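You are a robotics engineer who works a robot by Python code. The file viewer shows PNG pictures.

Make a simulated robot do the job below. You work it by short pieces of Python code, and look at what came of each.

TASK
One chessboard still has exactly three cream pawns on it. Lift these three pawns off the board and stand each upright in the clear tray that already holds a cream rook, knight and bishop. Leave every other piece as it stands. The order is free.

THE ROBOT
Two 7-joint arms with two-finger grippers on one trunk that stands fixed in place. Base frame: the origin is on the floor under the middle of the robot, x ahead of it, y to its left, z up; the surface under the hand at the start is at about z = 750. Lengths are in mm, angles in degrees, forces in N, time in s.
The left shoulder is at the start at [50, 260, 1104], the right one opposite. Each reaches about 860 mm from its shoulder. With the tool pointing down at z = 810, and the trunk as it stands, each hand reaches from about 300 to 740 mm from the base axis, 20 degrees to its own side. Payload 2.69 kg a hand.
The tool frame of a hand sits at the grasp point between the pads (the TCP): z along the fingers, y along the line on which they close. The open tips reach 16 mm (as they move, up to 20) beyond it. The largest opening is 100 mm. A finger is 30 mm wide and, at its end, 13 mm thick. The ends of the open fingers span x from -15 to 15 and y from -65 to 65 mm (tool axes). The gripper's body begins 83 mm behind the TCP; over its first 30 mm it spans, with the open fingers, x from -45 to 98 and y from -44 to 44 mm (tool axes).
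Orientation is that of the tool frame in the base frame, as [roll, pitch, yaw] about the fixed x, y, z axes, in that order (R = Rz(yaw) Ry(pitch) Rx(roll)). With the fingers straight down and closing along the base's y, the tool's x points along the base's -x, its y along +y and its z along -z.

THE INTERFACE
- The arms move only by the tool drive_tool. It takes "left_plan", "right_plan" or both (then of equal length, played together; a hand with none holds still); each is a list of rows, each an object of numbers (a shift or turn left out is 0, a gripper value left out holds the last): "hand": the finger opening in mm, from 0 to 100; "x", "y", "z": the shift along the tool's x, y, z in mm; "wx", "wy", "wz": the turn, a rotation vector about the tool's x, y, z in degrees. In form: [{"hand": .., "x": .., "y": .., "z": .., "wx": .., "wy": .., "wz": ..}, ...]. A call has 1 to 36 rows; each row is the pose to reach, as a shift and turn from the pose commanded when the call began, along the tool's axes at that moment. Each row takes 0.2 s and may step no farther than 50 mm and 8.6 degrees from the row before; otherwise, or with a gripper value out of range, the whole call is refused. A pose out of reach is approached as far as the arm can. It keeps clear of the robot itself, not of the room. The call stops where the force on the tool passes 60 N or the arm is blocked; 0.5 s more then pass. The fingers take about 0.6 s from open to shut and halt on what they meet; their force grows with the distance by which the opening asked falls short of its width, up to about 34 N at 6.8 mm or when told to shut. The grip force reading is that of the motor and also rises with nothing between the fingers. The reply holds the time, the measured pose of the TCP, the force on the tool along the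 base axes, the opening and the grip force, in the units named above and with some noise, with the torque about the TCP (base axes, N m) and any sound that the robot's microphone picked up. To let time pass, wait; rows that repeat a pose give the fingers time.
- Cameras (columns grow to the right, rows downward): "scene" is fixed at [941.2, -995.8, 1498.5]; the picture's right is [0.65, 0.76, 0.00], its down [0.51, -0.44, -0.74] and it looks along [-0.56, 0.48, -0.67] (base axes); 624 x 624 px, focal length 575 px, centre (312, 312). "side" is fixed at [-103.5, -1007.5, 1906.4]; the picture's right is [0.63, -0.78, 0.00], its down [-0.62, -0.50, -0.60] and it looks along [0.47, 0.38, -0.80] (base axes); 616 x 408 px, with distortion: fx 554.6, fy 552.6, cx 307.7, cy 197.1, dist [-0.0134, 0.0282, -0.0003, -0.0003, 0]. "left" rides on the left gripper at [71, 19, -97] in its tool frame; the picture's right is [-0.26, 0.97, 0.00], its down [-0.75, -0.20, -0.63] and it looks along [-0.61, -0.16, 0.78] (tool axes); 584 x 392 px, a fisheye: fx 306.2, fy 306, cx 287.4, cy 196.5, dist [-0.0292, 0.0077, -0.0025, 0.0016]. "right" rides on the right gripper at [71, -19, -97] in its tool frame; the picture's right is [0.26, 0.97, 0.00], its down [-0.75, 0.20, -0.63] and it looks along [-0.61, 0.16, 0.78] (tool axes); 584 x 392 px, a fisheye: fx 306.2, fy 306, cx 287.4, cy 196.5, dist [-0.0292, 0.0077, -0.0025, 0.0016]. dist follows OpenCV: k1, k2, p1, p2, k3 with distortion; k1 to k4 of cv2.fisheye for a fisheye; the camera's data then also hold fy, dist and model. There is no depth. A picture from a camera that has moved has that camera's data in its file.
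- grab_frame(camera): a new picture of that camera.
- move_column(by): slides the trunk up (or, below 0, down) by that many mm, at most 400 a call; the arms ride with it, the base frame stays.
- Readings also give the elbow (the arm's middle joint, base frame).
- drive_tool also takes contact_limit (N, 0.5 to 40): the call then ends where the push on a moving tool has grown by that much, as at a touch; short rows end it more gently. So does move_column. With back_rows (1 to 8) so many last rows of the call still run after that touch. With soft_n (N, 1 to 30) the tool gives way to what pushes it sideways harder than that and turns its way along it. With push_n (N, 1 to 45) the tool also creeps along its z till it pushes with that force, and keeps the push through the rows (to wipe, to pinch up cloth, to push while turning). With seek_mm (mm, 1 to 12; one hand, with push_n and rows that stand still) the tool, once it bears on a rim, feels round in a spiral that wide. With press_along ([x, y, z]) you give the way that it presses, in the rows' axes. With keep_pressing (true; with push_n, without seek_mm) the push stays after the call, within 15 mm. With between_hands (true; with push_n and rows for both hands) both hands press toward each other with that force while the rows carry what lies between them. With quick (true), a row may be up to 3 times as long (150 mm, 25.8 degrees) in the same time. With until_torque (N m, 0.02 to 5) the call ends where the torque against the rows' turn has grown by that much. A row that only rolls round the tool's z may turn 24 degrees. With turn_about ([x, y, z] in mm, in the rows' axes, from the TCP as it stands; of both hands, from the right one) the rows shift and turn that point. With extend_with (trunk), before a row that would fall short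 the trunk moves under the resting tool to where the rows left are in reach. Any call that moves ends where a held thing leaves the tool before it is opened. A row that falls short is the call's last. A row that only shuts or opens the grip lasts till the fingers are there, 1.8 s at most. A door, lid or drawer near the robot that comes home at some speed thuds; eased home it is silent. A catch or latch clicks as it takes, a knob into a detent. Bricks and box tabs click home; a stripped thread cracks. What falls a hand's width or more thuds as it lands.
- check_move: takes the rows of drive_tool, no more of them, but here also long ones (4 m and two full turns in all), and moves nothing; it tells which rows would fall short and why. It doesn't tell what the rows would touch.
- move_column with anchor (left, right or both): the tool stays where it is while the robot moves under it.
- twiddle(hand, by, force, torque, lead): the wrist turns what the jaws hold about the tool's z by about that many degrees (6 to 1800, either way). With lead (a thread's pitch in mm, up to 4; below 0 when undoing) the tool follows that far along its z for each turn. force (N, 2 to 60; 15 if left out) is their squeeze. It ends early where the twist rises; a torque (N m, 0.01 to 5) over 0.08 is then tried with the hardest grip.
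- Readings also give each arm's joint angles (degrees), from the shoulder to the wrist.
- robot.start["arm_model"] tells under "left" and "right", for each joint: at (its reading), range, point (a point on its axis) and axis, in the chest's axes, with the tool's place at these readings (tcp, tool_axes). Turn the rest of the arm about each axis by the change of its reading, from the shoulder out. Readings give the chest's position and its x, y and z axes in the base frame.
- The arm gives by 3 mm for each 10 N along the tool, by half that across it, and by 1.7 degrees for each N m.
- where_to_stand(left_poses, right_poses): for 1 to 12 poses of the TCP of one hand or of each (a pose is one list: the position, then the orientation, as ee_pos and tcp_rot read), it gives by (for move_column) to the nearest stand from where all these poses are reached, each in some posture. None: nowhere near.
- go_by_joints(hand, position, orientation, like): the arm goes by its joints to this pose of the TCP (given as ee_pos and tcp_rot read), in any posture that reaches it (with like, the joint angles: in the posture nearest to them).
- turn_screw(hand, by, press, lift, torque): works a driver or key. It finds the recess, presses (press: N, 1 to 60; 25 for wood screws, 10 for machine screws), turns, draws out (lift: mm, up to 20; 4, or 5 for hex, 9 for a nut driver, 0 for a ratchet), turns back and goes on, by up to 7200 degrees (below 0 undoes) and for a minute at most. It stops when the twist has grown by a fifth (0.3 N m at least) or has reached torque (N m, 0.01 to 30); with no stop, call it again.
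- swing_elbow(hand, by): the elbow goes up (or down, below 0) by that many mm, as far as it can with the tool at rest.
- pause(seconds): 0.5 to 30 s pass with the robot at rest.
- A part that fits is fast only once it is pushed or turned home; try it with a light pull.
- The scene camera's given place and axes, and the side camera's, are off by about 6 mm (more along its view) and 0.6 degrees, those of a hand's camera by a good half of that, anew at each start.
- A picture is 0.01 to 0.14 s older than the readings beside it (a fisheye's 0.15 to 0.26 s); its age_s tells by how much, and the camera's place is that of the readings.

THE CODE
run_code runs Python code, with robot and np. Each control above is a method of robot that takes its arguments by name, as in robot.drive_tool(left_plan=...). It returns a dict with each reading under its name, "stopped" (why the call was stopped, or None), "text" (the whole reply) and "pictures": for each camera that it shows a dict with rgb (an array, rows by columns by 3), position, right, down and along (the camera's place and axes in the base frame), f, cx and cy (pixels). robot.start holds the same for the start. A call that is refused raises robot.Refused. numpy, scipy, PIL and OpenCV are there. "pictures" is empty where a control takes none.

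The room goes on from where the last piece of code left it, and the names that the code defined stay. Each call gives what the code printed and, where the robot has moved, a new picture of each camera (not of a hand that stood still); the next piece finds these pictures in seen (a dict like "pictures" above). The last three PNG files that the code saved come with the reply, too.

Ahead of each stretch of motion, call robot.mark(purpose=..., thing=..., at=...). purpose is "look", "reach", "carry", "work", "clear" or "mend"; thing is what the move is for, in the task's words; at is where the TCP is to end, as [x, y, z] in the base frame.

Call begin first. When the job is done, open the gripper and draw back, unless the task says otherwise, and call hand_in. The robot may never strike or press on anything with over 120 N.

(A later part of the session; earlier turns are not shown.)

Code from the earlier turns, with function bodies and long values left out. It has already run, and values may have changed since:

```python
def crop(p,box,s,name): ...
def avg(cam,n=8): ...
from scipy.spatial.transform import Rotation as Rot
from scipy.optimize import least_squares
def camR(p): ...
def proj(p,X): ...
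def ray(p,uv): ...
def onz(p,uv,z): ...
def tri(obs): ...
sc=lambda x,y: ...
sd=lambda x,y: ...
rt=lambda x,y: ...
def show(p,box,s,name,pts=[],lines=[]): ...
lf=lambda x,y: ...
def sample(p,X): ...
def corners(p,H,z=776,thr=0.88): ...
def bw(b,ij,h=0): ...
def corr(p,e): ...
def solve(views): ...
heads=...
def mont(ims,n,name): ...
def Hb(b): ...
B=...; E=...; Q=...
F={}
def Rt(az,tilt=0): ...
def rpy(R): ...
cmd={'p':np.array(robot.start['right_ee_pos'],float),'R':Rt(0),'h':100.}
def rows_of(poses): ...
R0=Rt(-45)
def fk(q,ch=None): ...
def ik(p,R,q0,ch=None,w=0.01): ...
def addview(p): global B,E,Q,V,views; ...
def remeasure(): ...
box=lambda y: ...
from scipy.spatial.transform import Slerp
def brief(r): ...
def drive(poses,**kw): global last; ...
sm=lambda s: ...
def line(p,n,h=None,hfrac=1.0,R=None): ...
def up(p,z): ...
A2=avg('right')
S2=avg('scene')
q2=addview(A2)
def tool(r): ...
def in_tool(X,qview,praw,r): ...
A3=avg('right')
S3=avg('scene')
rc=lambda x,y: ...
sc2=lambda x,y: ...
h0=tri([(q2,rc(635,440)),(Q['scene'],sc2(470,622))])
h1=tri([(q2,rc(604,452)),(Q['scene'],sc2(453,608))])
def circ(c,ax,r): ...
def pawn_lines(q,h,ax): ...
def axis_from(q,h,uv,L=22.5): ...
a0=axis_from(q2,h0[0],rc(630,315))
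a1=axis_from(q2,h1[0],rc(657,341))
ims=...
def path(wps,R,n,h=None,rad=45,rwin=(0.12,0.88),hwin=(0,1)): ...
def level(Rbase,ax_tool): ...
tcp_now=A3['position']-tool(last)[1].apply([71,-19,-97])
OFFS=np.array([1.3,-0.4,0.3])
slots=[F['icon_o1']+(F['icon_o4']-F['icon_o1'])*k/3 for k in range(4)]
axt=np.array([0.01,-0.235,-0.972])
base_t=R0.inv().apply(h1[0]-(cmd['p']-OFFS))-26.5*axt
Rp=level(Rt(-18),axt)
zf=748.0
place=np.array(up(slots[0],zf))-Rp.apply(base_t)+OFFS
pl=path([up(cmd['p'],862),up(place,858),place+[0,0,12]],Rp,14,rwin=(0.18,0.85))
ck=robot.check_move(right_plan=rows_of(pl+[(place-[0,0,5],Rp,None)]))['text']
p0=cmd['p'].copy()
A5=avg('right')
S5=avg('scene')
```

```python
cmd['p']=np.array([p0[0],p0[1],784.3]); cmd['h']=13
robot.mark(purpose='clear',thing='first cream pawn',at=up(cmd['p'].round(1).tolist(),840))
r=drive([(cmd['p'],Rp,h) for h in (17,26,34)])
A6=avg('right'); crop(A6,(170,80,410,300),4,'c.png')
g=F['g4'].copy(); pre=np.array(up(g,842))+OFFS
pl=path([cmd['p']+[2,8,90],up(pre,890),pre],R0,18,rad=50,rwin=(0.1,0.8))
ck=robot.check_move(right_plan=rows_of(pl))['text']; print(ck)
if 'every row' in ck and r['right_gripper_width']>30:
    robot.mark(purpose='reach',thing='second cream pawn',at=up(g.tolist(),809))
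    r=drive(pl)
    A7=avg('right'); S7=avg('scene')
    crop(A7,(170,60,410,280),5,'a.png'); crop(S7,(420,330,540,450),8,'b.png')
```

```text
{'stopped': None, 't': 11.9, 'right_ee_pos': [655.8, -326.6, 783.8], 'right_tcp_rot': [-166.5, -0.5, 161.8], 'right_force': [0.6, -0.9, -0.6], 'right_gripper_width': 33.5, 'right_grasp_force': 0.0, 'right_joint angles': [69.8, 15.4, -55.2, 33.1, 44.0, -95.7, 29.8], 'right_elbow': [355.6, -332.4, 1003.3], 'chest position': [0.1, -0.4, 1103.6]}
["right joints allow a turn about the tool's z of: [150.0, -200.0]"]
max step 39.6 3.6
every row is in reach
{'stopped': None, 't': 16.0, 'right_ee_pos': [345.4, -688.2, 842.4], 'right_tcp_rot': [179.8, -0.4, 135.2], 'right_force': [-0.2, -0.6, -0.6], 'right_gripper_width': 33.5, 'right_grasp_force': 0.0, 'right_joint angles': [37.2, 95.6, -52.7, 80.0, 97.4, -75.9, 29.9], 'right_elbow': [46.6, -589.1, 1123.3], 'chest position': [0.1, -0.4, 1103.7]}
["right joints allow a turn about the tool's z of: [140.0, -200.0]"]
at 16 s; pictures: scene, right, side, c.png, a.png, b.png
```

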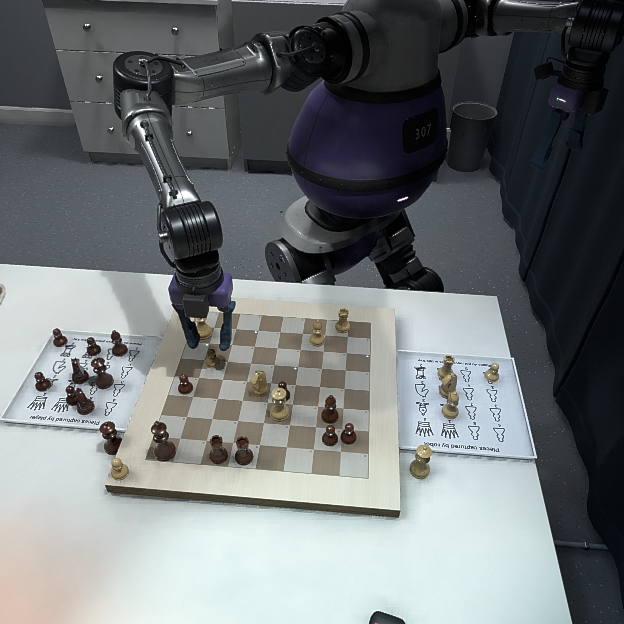

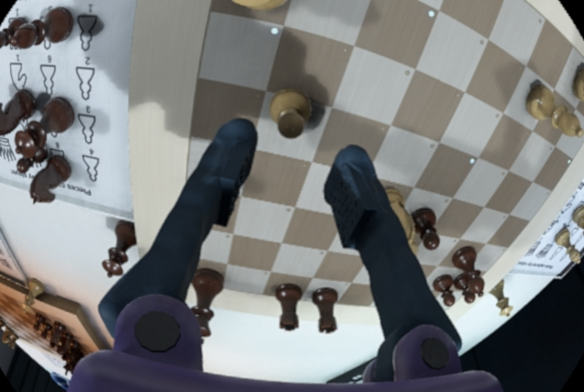

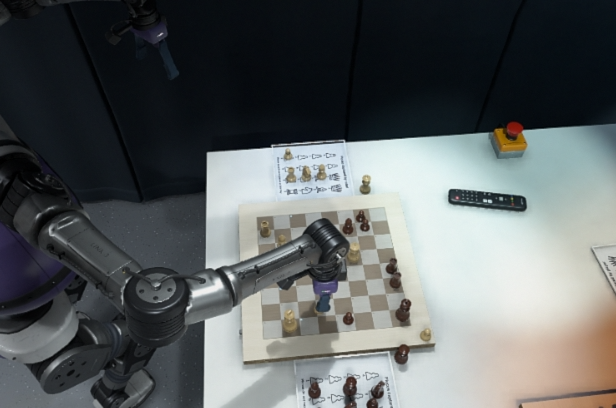

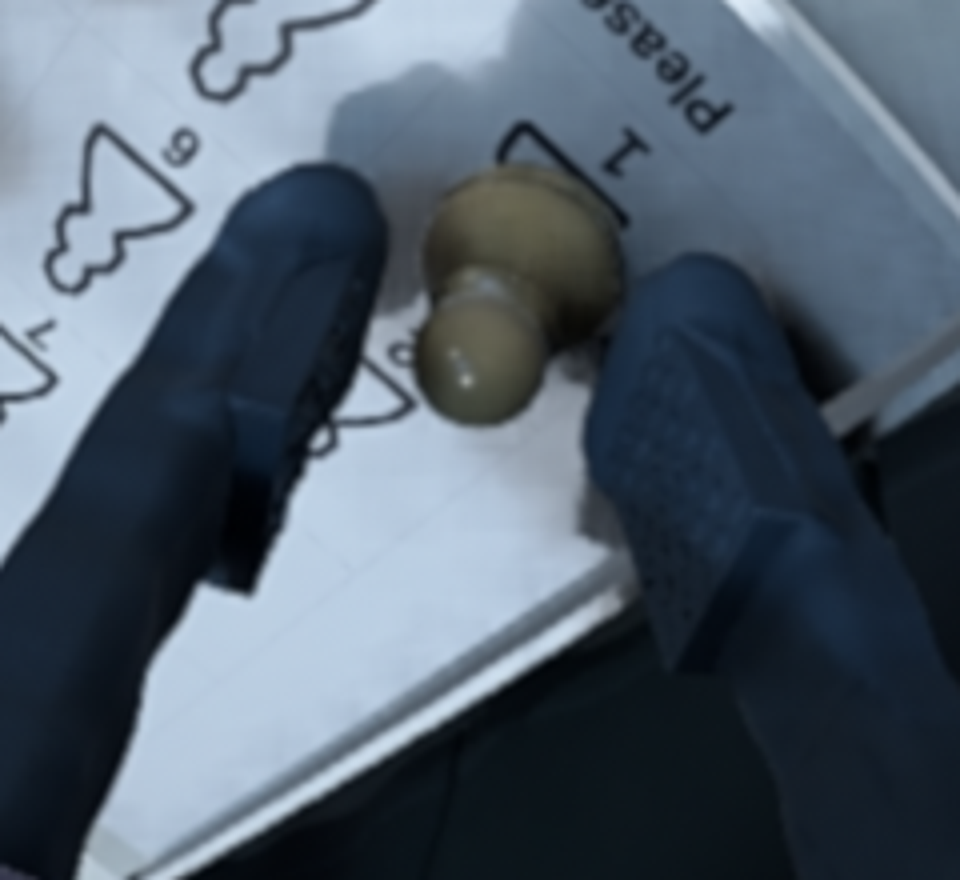

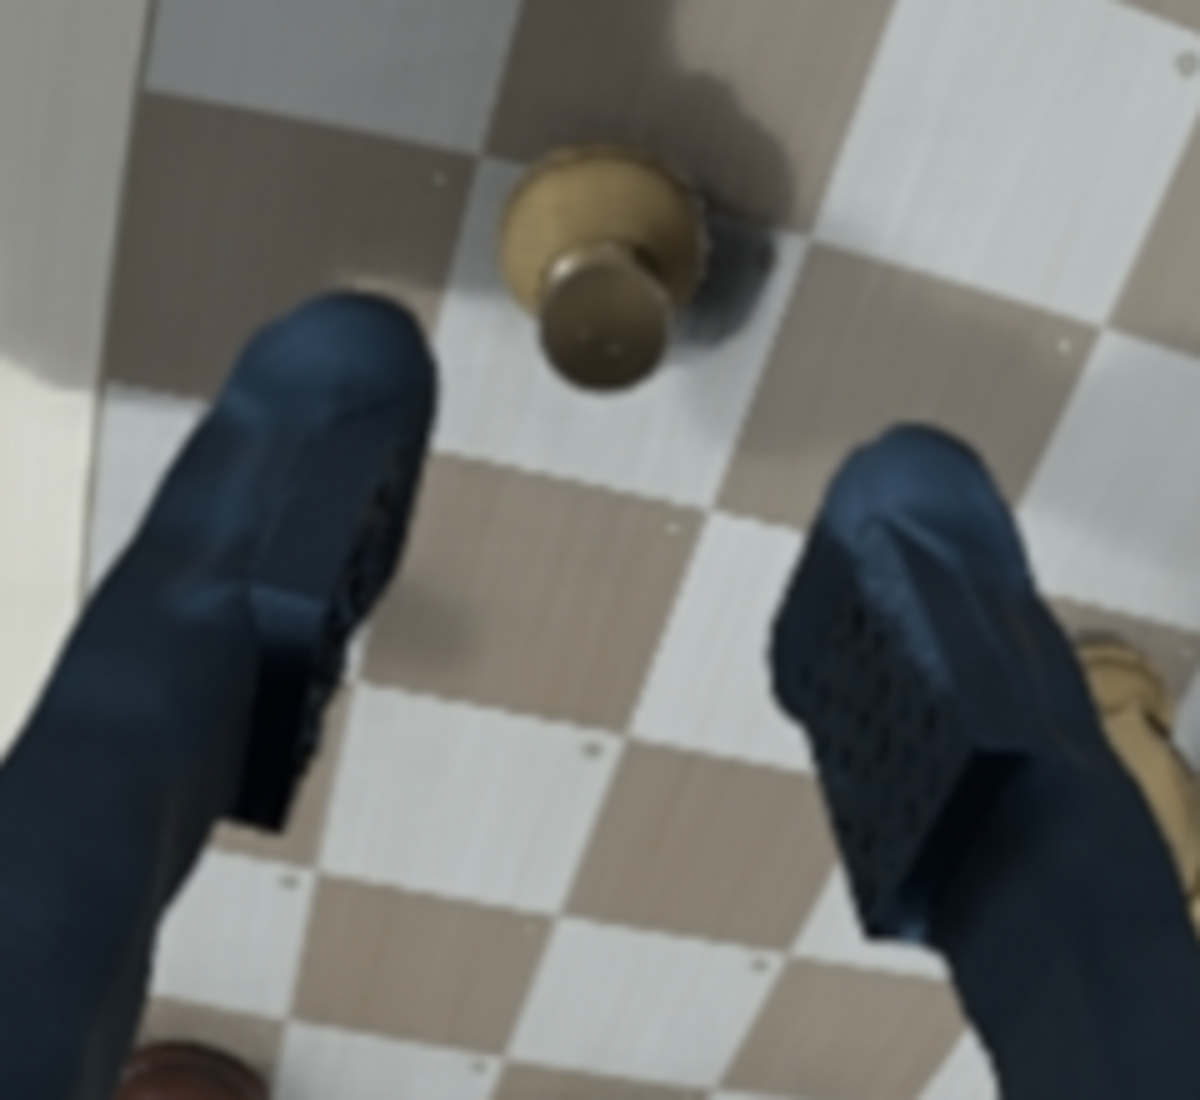

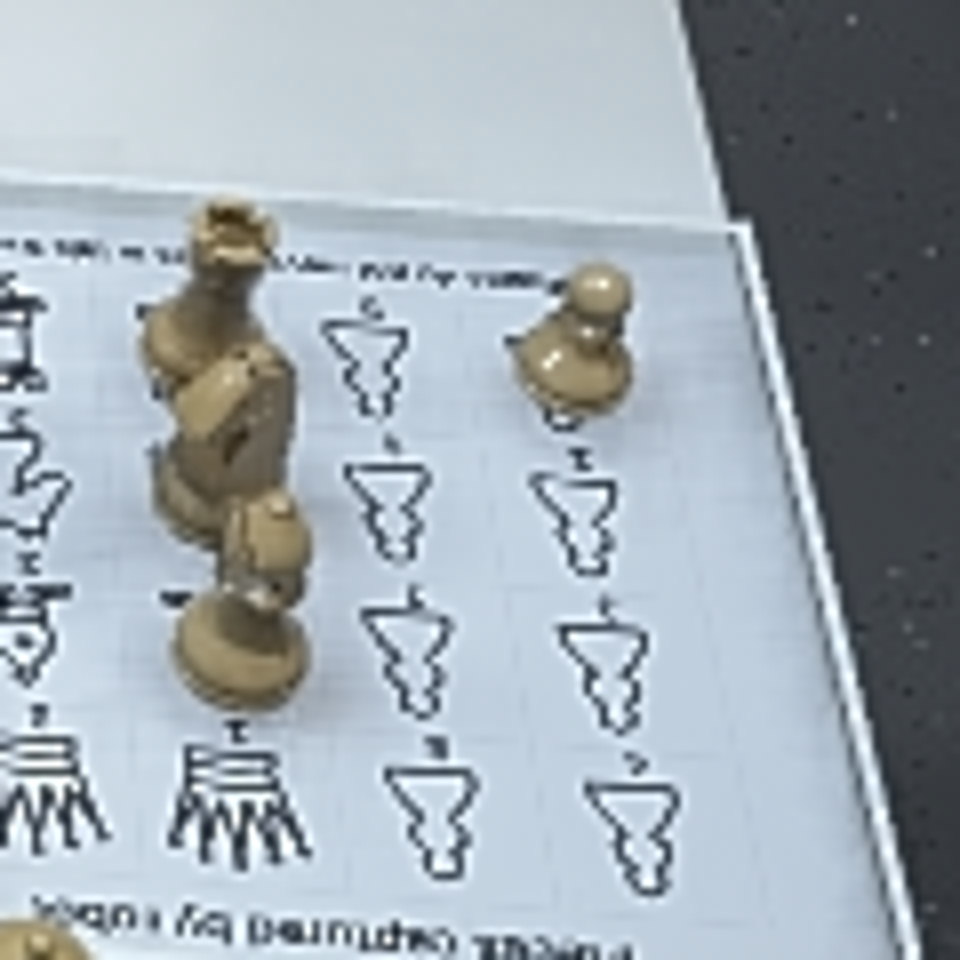

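```python
def viewpose(p):
    q=corr(p,E['right'])
    for it in range(2):
        cc=corners(q,Hb(B),B[2],0.85)
        s=least_squares(lambda e:np.r_[(proj(corr(q,e),bw(B,cc[:,:2]))-cc[:,2:]).ravel()/.3,e/np.array([1.5,1.5,1.5,.2,.2,.2])],np.zeros(6),loss='soft_l1',f_scale=2)
        q=corr(q,s.x)
    print(len(cc),'corners',(q['position']-corr(p,E['right'])['position']).round(1)); return q
# true TCP in camera frame, from the first grasp
tcp_cam=camR(q2)@(np.array([509.2,-498.7,806.2])-q2['position'])
true_tcp=lambda q:q['position']+tcp_cam@camR(q)
q7=viewpose(A7)
g,res=tri([(q7,np.array([170+604/5,60+327/5])),(Q['scene'],heads['g4']['scene']),(Q['side'],heads['g4']['side'])]); print(g,res,true_tcp(q7),cmd['p'])
off=cmd['p']-true_tcp(q7); print(off)
R2=Rt(-45,10)
tgt=np.array(up(g,797.2))-R2.apply([0,0,12])
print(tgt)
dn=line(tgt+off,5,28,1,R2)
place2=np.array(up(slots[1],tgt[2]-19))-R2.apply([0,0,12])*[1,1,0]+off
print(robot.check_move(right_plan=rows_of(dn+[(up(tgt,890),R2,None),(up(place2,875),R2,None),(place2-[0,0,5],R2,None)]))['text'])
```

```text
29 corners [-1.2  0.2 -0.4]
[ 341.9 -687.   798.1] [ 0.1  0.1  0.  -0.1 -0.1  0.4] [ 344.74762712 -687.25891403  842.93144243] [ 343.7 -687.5  842.3]
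[-1.04762712 -0.24108597 -0.63144243]
[ 340.42654635 -685.52654635  809.01769304]
every row is in reach
at 16 s; pictures: scene, side
```

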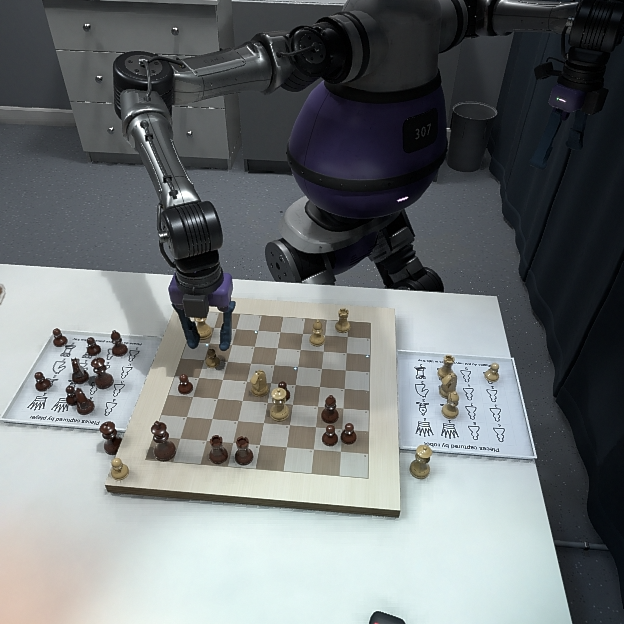

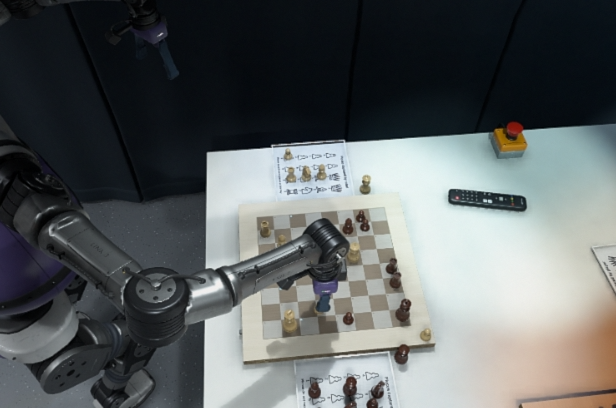

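```python
r=drive(dn)
A8=avg('right'); q8=viewpose(A8)
loc=R2.inv().apply(np.array(up(g,797.2))-true_tcp(q8)); print('head in tool',loc.round(1))
if abs(loc[1])<2.5 and 10<loc[2]<13.5 and not r['stopped']:
    d=R2.apply([0,loc[1],0])
    r=drive([(cmd['p']+d,R2,h) for h in (22,17,12,7,7)])
A9=avg('right'); S9=avg('scene')
mont([show(dict(p,rgb=p['rgb']*1.5),(230,100,370,240),5,None) for p in (A8,A9)],2,'a.png'); crop(S9,(165,300,255,390),10,'b.png')
```

```text
{'stopped': None, 't': 17.3, 'right_ee_pos': [338.9, -686.4, 808.7], 'right_tcp_rot': [180.0, 10.2, 135.0], 'right_force': [0.6, 0.0, -0.2], 'right_gripper_width': 27.6, 'right_grasp_force': 0.1, 'right_joint angles': [33.7, 100.9, -60.6, 89.8, 93.5, -55.8, 37.4], 'right_elbow': [33.4, -587.9, 1145.0], 'chest position': [0.0, -0.3, 1103.7]}
["right joints allow a turn about the tool's z of: [130.0, -210.0]"]
24 corners [ 1.9 -1.4  3.5]
head in tool [ 0.7  0.4 13.5]
{'stopped': None, 't': 18.7, 'right_ee_pos': [338.4, -685.1, 807.7], 'right_tcp_rot': [180.0, 10.2, 135.0], 'right_force': [0.5, -0.2, 0.0], 'right_gripper_width': 12.3, 'right_grasp_force': 22.8, 'right_joint angles': [33.7, 100.9, -60.5, 89.9, 93.3, -55.9, 37.7], 'right_elbow': [33.4, -587.9, 1145.0], 'chest position': [0.1, -0.4, 1103.7]}
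["right joints allow a turn about the tool's z of: [130.0, -210.0]"]
at 19 s; pictures: scene, right, side, a.png, b.png
```

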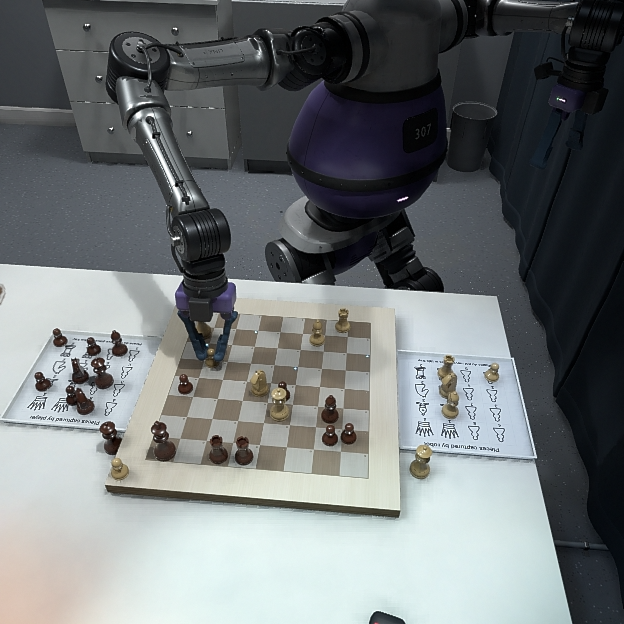

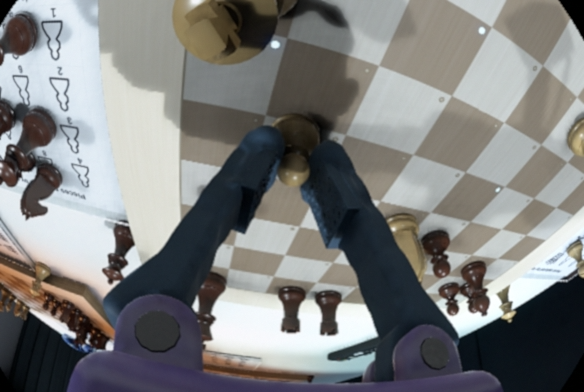

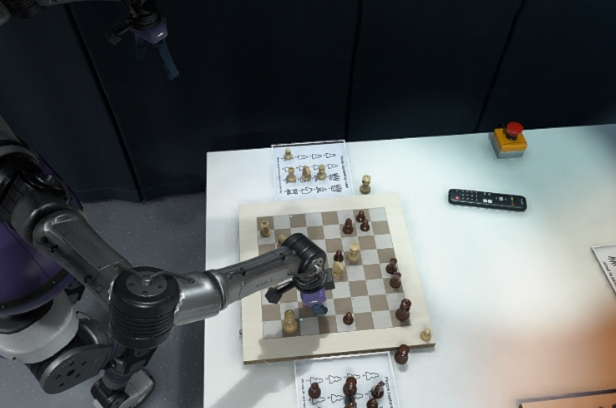

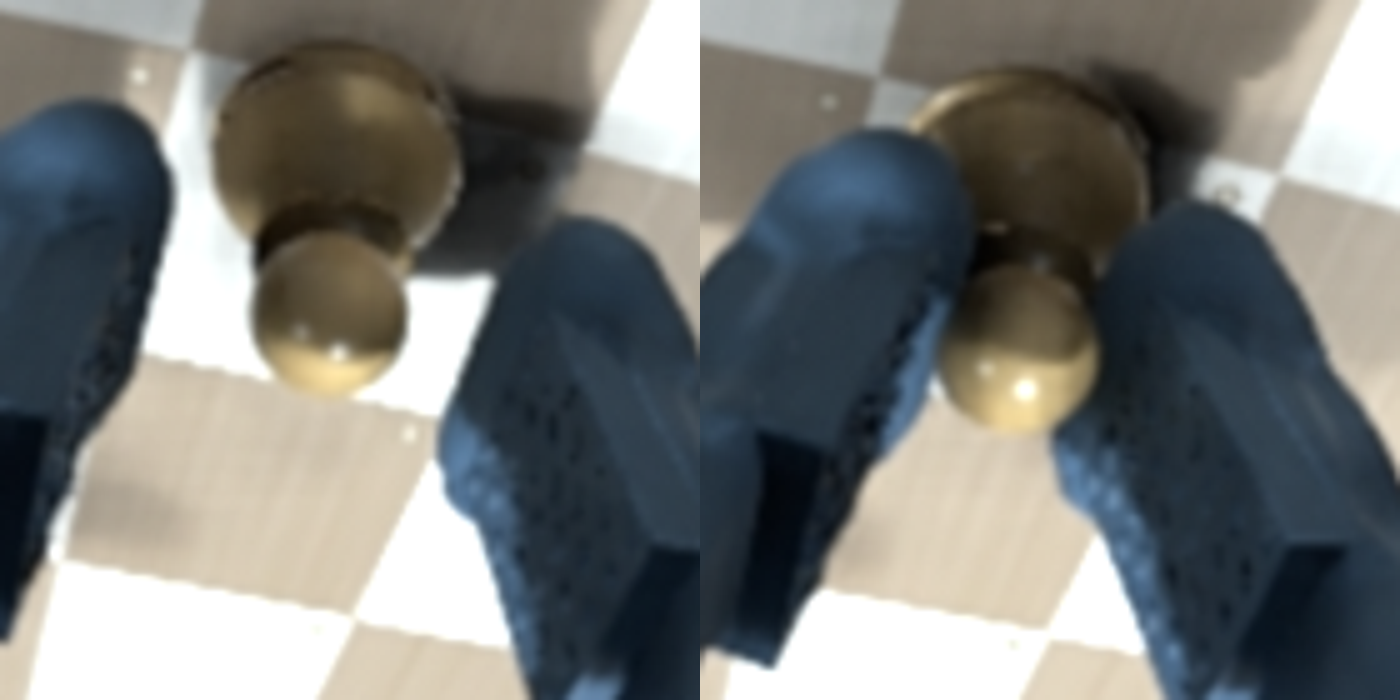

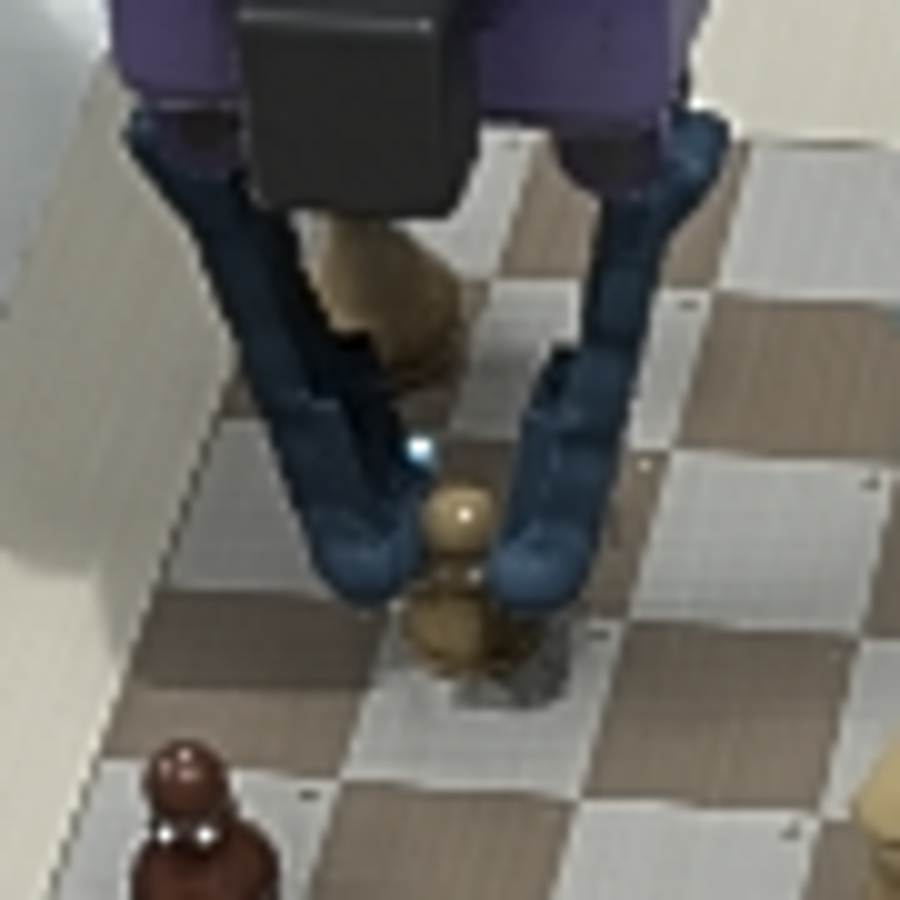

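```python
import time
place2=np.array(up(slots[1],cmd['p'][2]-19.5))-R2.apply([0,0,12])*[1,1,0]+[1,0,0]
pl=path([up(cmd['p'],885),up(place2,872),place2+[0,0,10]],R2,19,rad=45)
ck=robot.check_move(right_plan=rows_of(pl+[(place2-[0,0,5],R2,None)]))['text']; print(ck,place2)
if 'every row' in ck:
    robot.mark(purpose='carry',thing='second cream pawn',at=place2.round(1).tolist())
    r=drive(pl)
    A10=avg('right'); S10=avg('scene')
    mont([show(dict(p,rgb=p['rgb']*1.5),(230,100,370,240),5,None) for p in (A9,A10)],2,'a.png'); crop(S10,(440,330,540,430),10,'b.png')
```

```text
max step 37.5 0.0
every row is in reach [ 680.55987969 -355.92654635  788.8862506 ]
{'stopped': None, 't': 22.9, 'right_ee_pos': [679.4, -357.4, 800.5], 'right_tcp_rot': [180.0, 10.2, 135.0], 'right_force': [0.2, -1.7, 0.9], 'right_gripper_width': 12.3, 'right_grasp_force': 23.3, 'right_joint angles': [67.9, 25.1, -54.5, 44.9, 49.5, -87.2, 57.7], 'right_elbow': [338.7, -383.9, 996.7], 'chest position': [0.8, -0.4, 1103.5]}
["right joints allow a turn about the tool's z of: [120.0, -230.0]"]
at 23 s; pictures: scene, right, side, a.png, b.png
```

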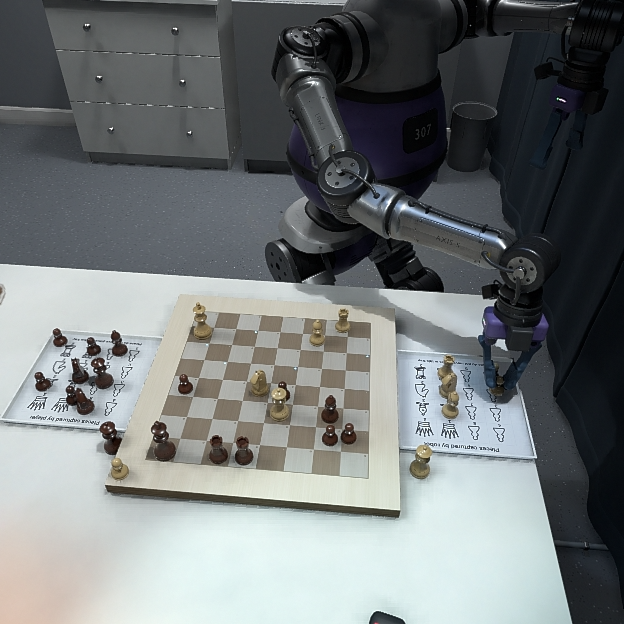

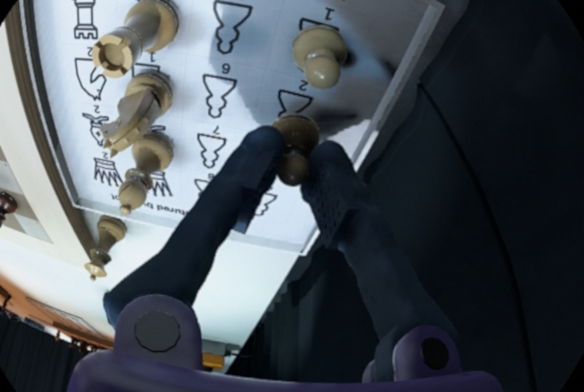

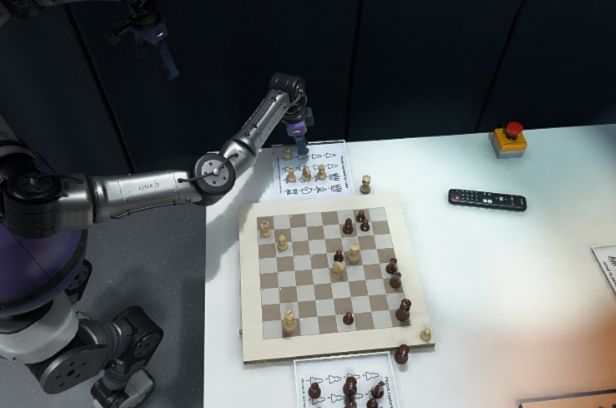

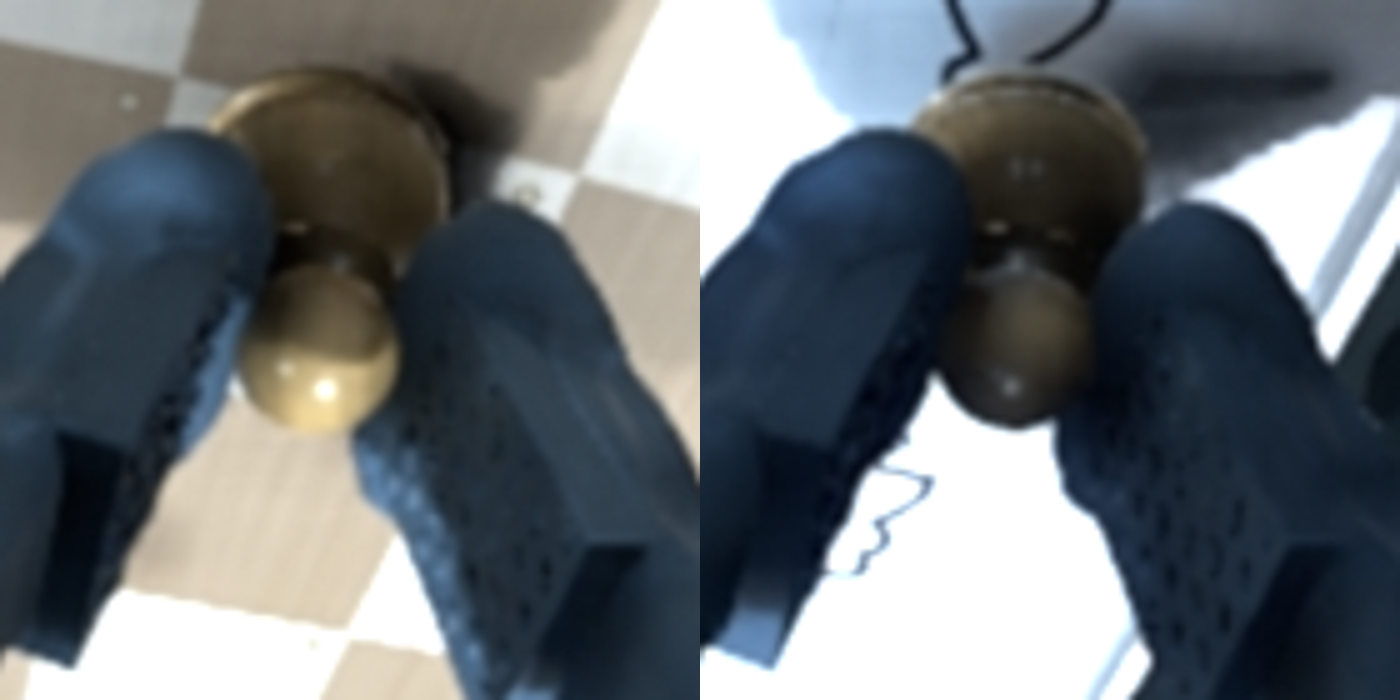

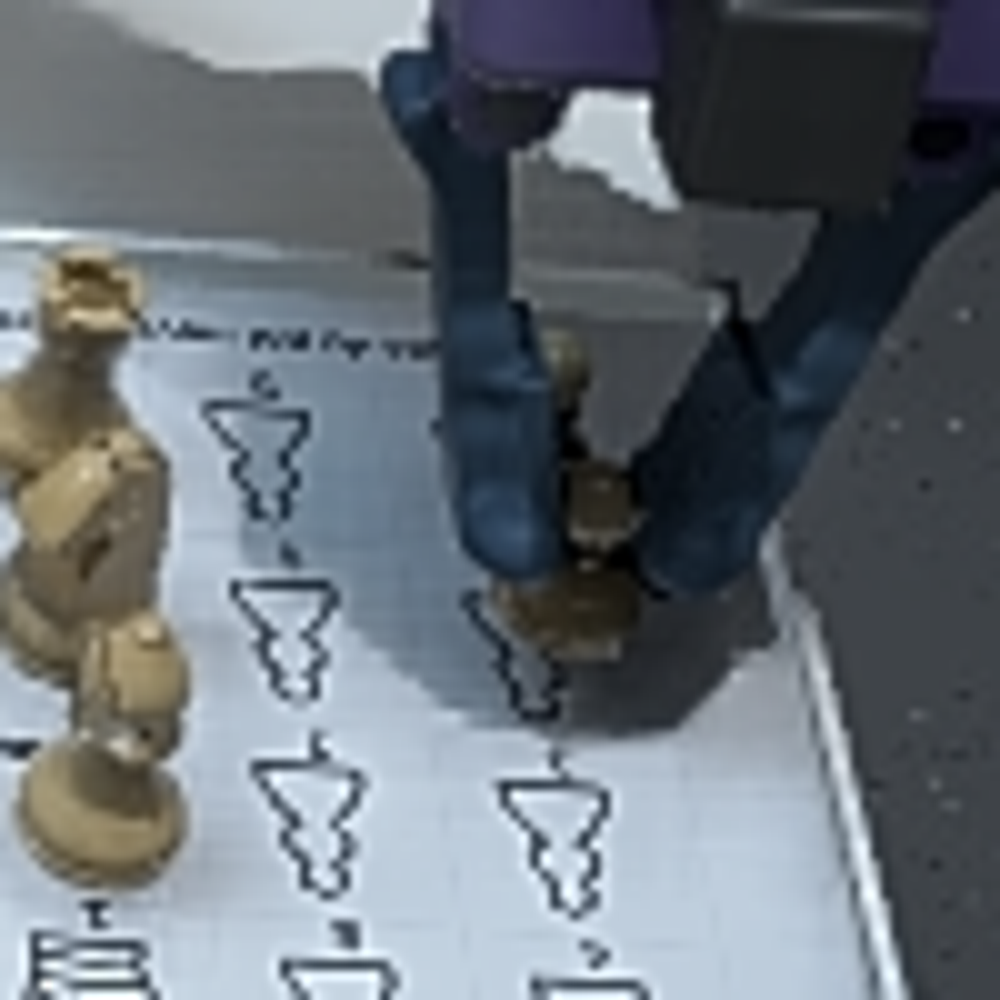

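```python
p0=cmd['p'].copy()
r=drive([(p0-[0,0,d],R2,None) for d in (3,5.5,7.5,9,10.5,12,13.5,15)],contact_limit=2.5)
A11=avg('right'); S11=avg('scene')
mont([show(dict(p,rgb=p['rgb']*1.3),(230,80,370,220),5,None) for p in (A10,A11)],2,'a.png'); crop(S11,(440,330,540,430),10,'b.png')
crop(S11,(0,310,210,510),6,'c.png')
```

```text
{'stopped': "stopped in row 8 (right hand): the force on the tool changed by as much as was asked; the commanded pose now lies on the row's line, as far along as the tool got", 't': 25.0, 'right_ee_pos': [681.0, -356.2, 788.2], 'right_tcp_rot': [180.0, 10.2, 135.0], 'right_force': [0.1, 0.5, 1.1], 'right_gripper_width': 12.3, 'right_grasp_force': 22.4, 'right_joint angles': [67.2, 24.2, -54.5, 43.1, 49.0, -85.6, 57.1], 'right_elbow': [338.1, -378.2, 992.4], 'chest position': [0.7, -0.4, 1103.4]}
["right joints allow a turn about the tool's z of: [120.0, -230.0]", "stopped in row 8 (right hand): the force on the tool changed by as much as was asked; the commanded pose now lies on the row's line, as far along as the tool got"]
at 25 s; pictures: scene, right, side, a.png, b.png, c.png
```

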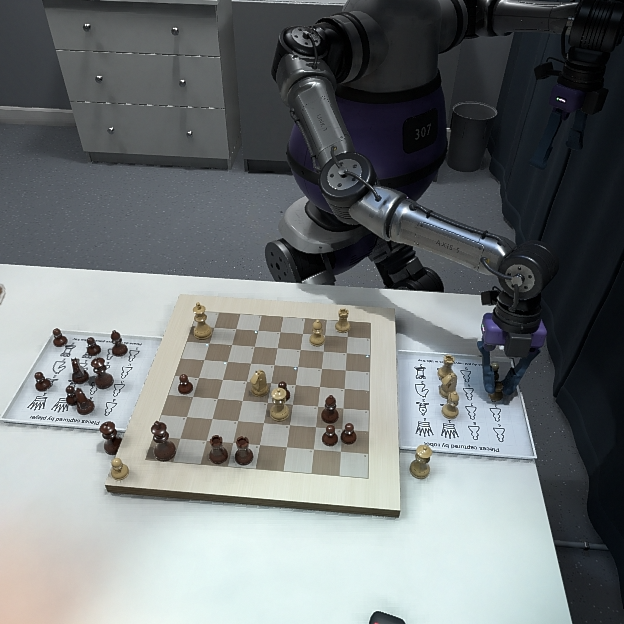

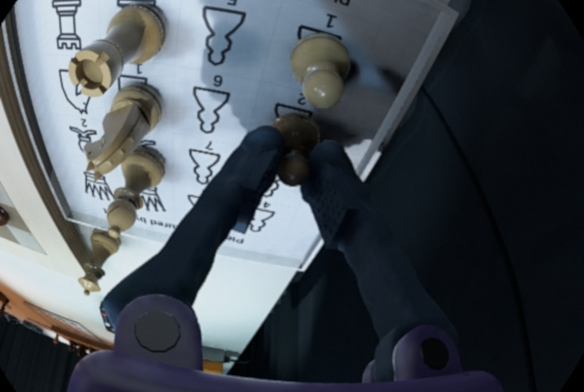

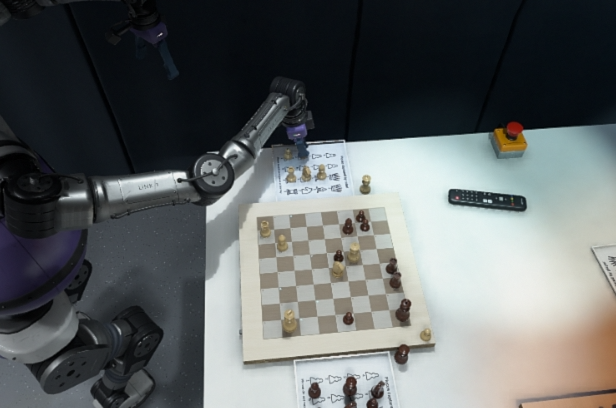

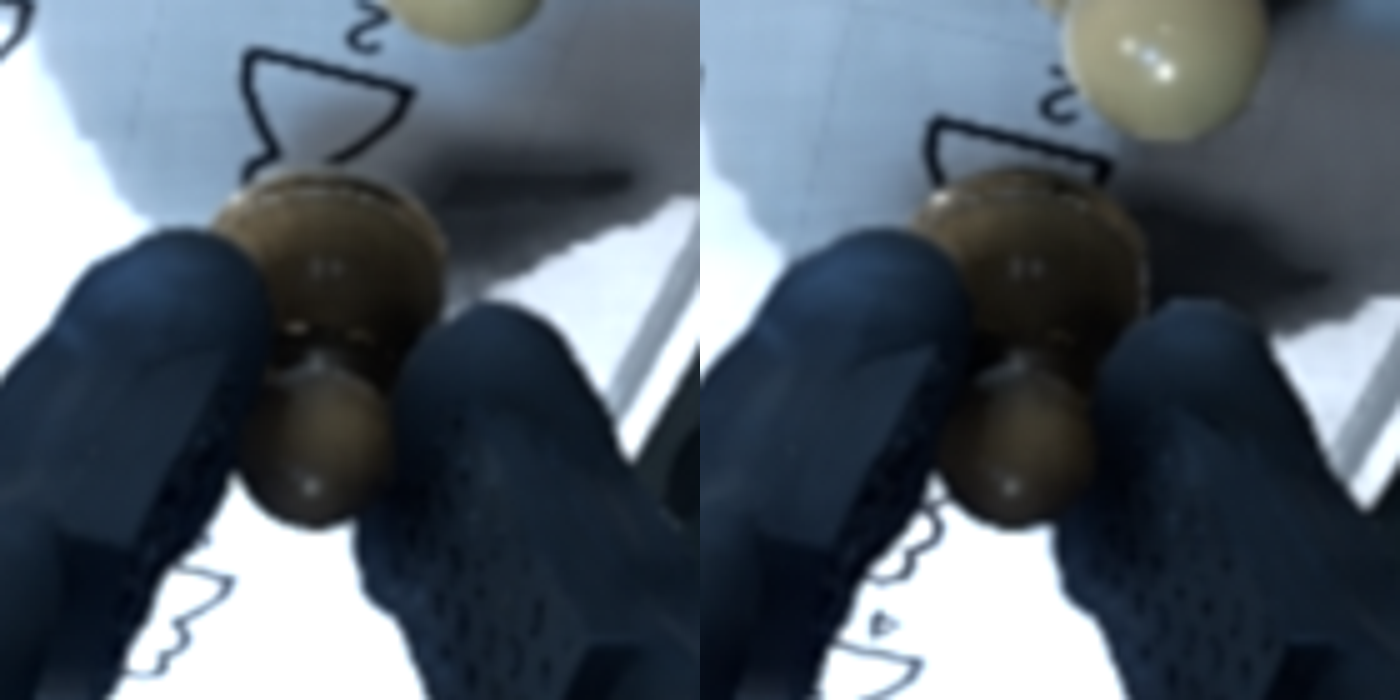

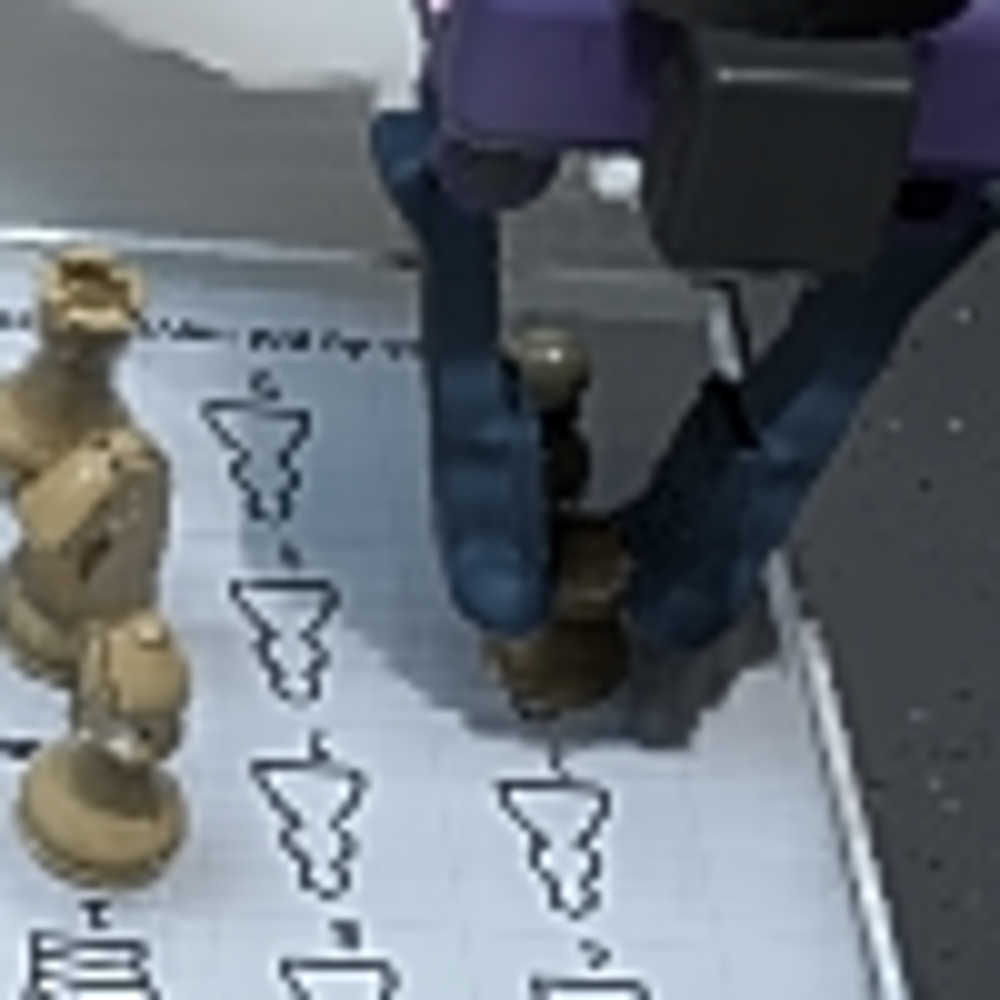

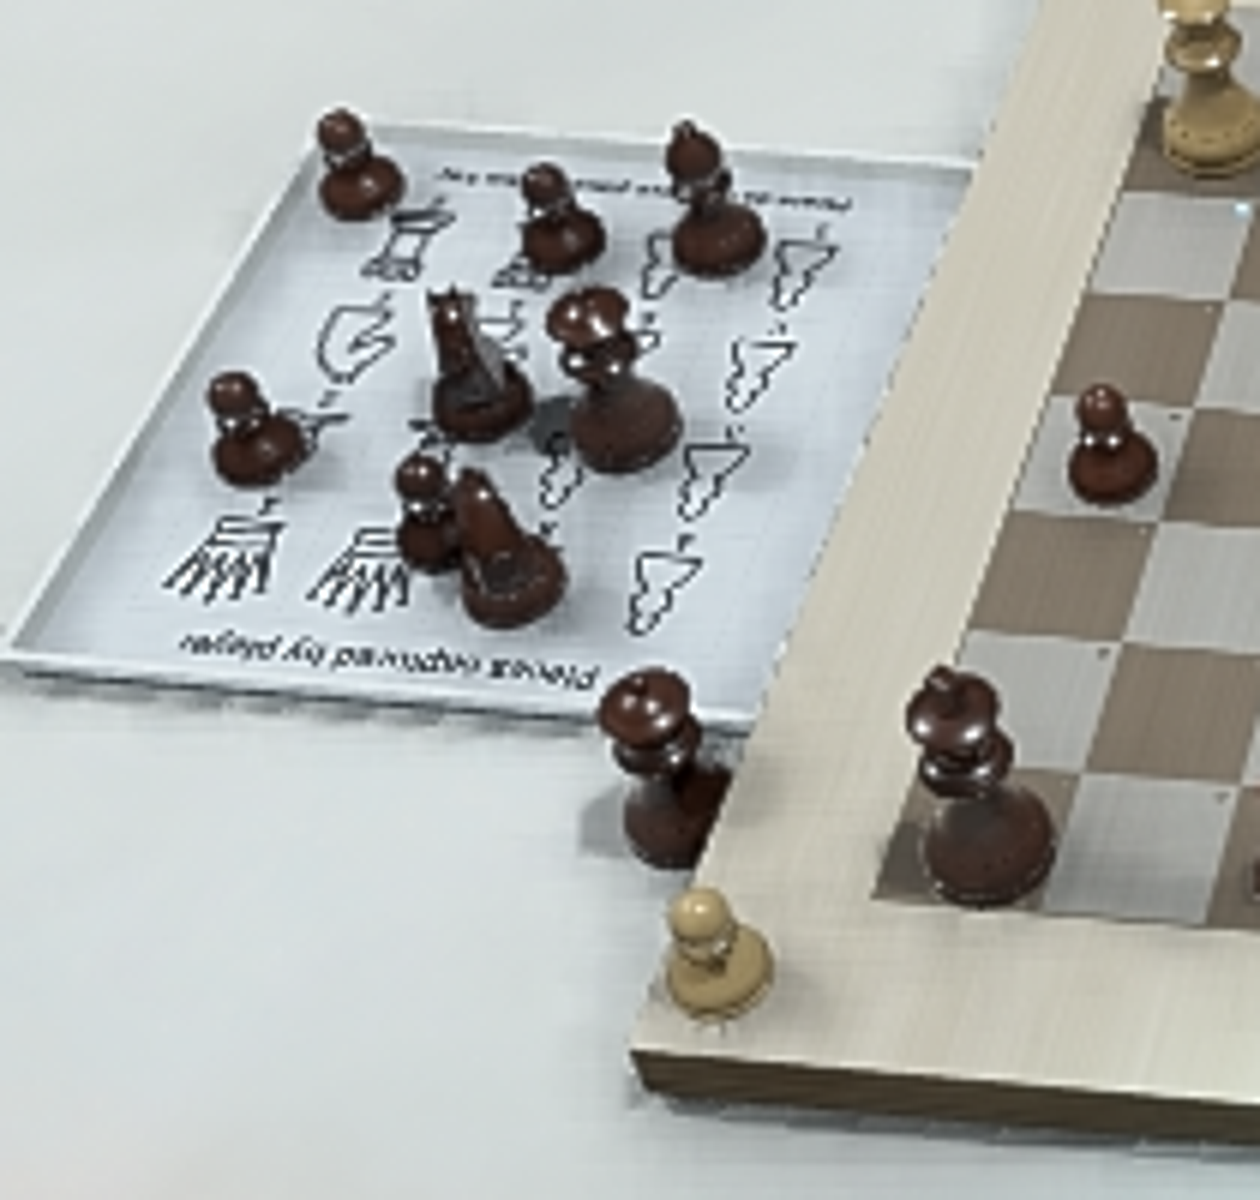

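```python
cmd['p']=np.array([p0[0],p0[1],788.0]); cmd['h']=13
s6=lambda x,y:np.array([x/6,310+y/6])
obs={k:(F[k][:2],F[k][2]+2,12) for k in ['bQ_top','wQ_top','wN_top','wB_top','wR_top','tR_top','tB_top','tN_top','sQ_top','wK_top']}
obs['bK']=(F['bK_top'][:2],836,12); obs['bKx']=(F['bK_top'][:2],847,6); obs['bKb']=(F['bK_top'][:2],786,16); obs['h5']=(F['bP_h5'][:2],807,8)
for k,u,top in [('tq',s6(627,420),814),('tn',s6(513,577),800),('tb',s6(718,235),804),('tn2',s6(482,397),800)]: obs[k]=(onz(Q['scene'],u,757)[:2],top,15)
for k,u,top in [('r1',sc(385,522),817),('r2',sc(462,526),817),('bb',sc(719,405),824),('p1',sc(719,476),807),('p2',sc(775,471),807)]: obs[k]=(onz(Q['scene'],u,777)[:2],top,12)
obs['s1']=(slots[0][:2],787,8); obs['s2']=(slots[1][:2],787,8)
def boxpts(x,y,z,st=4):
    g=[np.linspace(a,b,int(abs(b-a)/st)+2) for a,b in (x,y,z)]; return np.array(np.meshgrid(*g)).reshape(3,-1).T
def gpts(w):
    P_=[]
    for z in np.arange(-80,20.1,4):
        yo=np.interp(z,[-80,-72,-55,20],[46,48,35,w/2+13.5]); xw=np.interp(z,[-80,-15,5,20],[11,11,15,15])
        for s in (1,-1): P_.append(boxpts((-xw,xw),(s*(yo-13.5),s*yo),(z,z)))
    P_+=[boxpts((-45,27),(-44,44),(-113,-83),6),boxpts((-20,20),(-38,38),(-83,-66),6),boxpts((58,98),(-42,2),(-125,-83),5),boxpts((-45,45),(-45,45),(-250,-113),12)]
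    return np.vstack(P_)
def clear(poses,w,skip=()):
    G=gpts(w); best={}
    pp=[]
    for a,b in zip(poses,poses[1:]+poses[-1:]):
        for t in (0,.33,.66): pp.append((np.array(a[0])*(1-t)+np.array(b[0])*t,a[1]))
    for p,R in pp:
        W=R.apply(G)+p
        for k,(c,top,rad) in obs.items():
            if k in skip: continue
            d=np.hypot(np.maximum(0,np.linalg.norm(W[:,:2]-c,axis=1)-rad),np.maximum(0,W[:,2]-top)).min(); best[k]=min(best.get(k,1e9),d)
    return [(k,round(float(v),1)) for k,v in sorted(best.items(),key=lambda t:t[1])[:5]]
hc=np.array(up(F['corner'],798.0))
for az in (-32,-38,-45,-52):
    for t in (36,38,41):
        R=Rt(az,t); tg=hc-R.apply([0,0,12]); w=tg-R.apply([0,0,205])
        print(az,t,round(np.linalg.norm(w-[50,-260.4,1103.6])),clear([(tg+[0,0,z],R) for z in (60,40,20,0)],30))
for az in (-45,-38,-55):
    R=Rt(az,38); tg=np.array(up(slots[2],778))-R.apply([0,0,12]); print(az,clear([(tg+[0,0,z],R) for z in (60,40,20,0)],30))
```

```text
-32 36 654 [('bK', 16.0), ('bKb', 19.5), ('bKx', 21.3), ('tn', 23.7), ('bQ_top', 25.7)]
-32 38 649 [('bK', 16.0), ('bKb', 19.4), ('tn', 20.4), ('bKx', 21.2), ('bQ_top', 24.3)]
-32 41 644 [('bK', 16.0), ('tn', 16.8), ('bKb', 19.3), ('bKx', 21.2), ('bQ_top', 22.2)]
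-38 36 647 [('bK', 12.5), ('bKx', 17.6), ('bKb', 19.6), ('bQ_top', 23.8), ('tn', 34.5)]
-38 38 643 [('bK', 12.4), ('bKx', 17.6), ('bKb', 19.4), ('bQ_top', 22.4), ('tn', 32.4)]
-38 41 637 [('bK', 12.4), ('bKx', 17.6), ('bKb', 19.1), ('bQ_top', 20.3), ('tn', 30.4)]
-45 36 642 [('bK', 7.5), ('bKx', 11.5), ('bKb', 20.3), ('bQ_top', 20.8), ('tq', 48.1)]
-45 38 637 [('bK', 7.5), ('bKx', 11.4), ('bQ_top', 19.5), ('bKb', 20.1), ('tq', 45.6)]
-45 41 631 [('bK', 7.5), ('bKx', 11.3), ('bQ_top', 17.6), ('bKb', 19.8), ('tq', 42.1)]
-52 36 639 [('bK', 3.1), ('bKx', 5.0), ('bQ_top', 18.2), ('bKb', 21.8), ('h5', 36.9)]
-52 38 634 [('bK', 2.6), ('bKx', 4.9), ('bQ_top', 17.1), ('bKb', 21.6), ('h5', 34.3)]
-52 41 627 [('bK', 1.7), ('bKx', 4.7), ('bQ_top', 15.2), ('bKb', 21.3), ('h5', 30.5)]
-45 [('s2', 15.7), ('tN_top', 33.3), ('tB_top', 33.9), ('s1', 34.3), ('tR_top', 39.9)]
-38 [('s2', 12.2), ('tR_top', 29.9), ('tN_top', 30.0), ('tB_top', 33.1), ('s1', 35.4)]
-55 [('s2', 11.2), ('tB_top', 33.3), ('s1', 35.0), ('tN_top', 38.6), ('tR_top', 50.4)]
at 25 s; pictures: none, as the robot has not moved
```

```python
R3=Rt(-39,40); tg3=hc-R3.apply([0,0,12]); pre3=tg3-R3.apply([0,0,18])+[0,0,22]
pl=path([up(cmd['p'],885),up(pre3-R3.apply([0,0,25]),910),pre3],R3,22,h=30,rad=50,rwin=(0.12,0.8))
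print(clear(pl[3:]+[(tg3,R3)],30))
ck=robot.check_move(right_plan=rows_of(pl+[(tg3+[2,-2,-2],R3,None)]))['text']; print(ck)
```

```text
max step 38.4 3.0
[('bK', 11.8), ('bKx', 16.8), ('bKb', 19.3), ('bQ_top', 20.7), ('tn', 33.2)]
every row is in reach
at 25 s; pictures: scene, side
```

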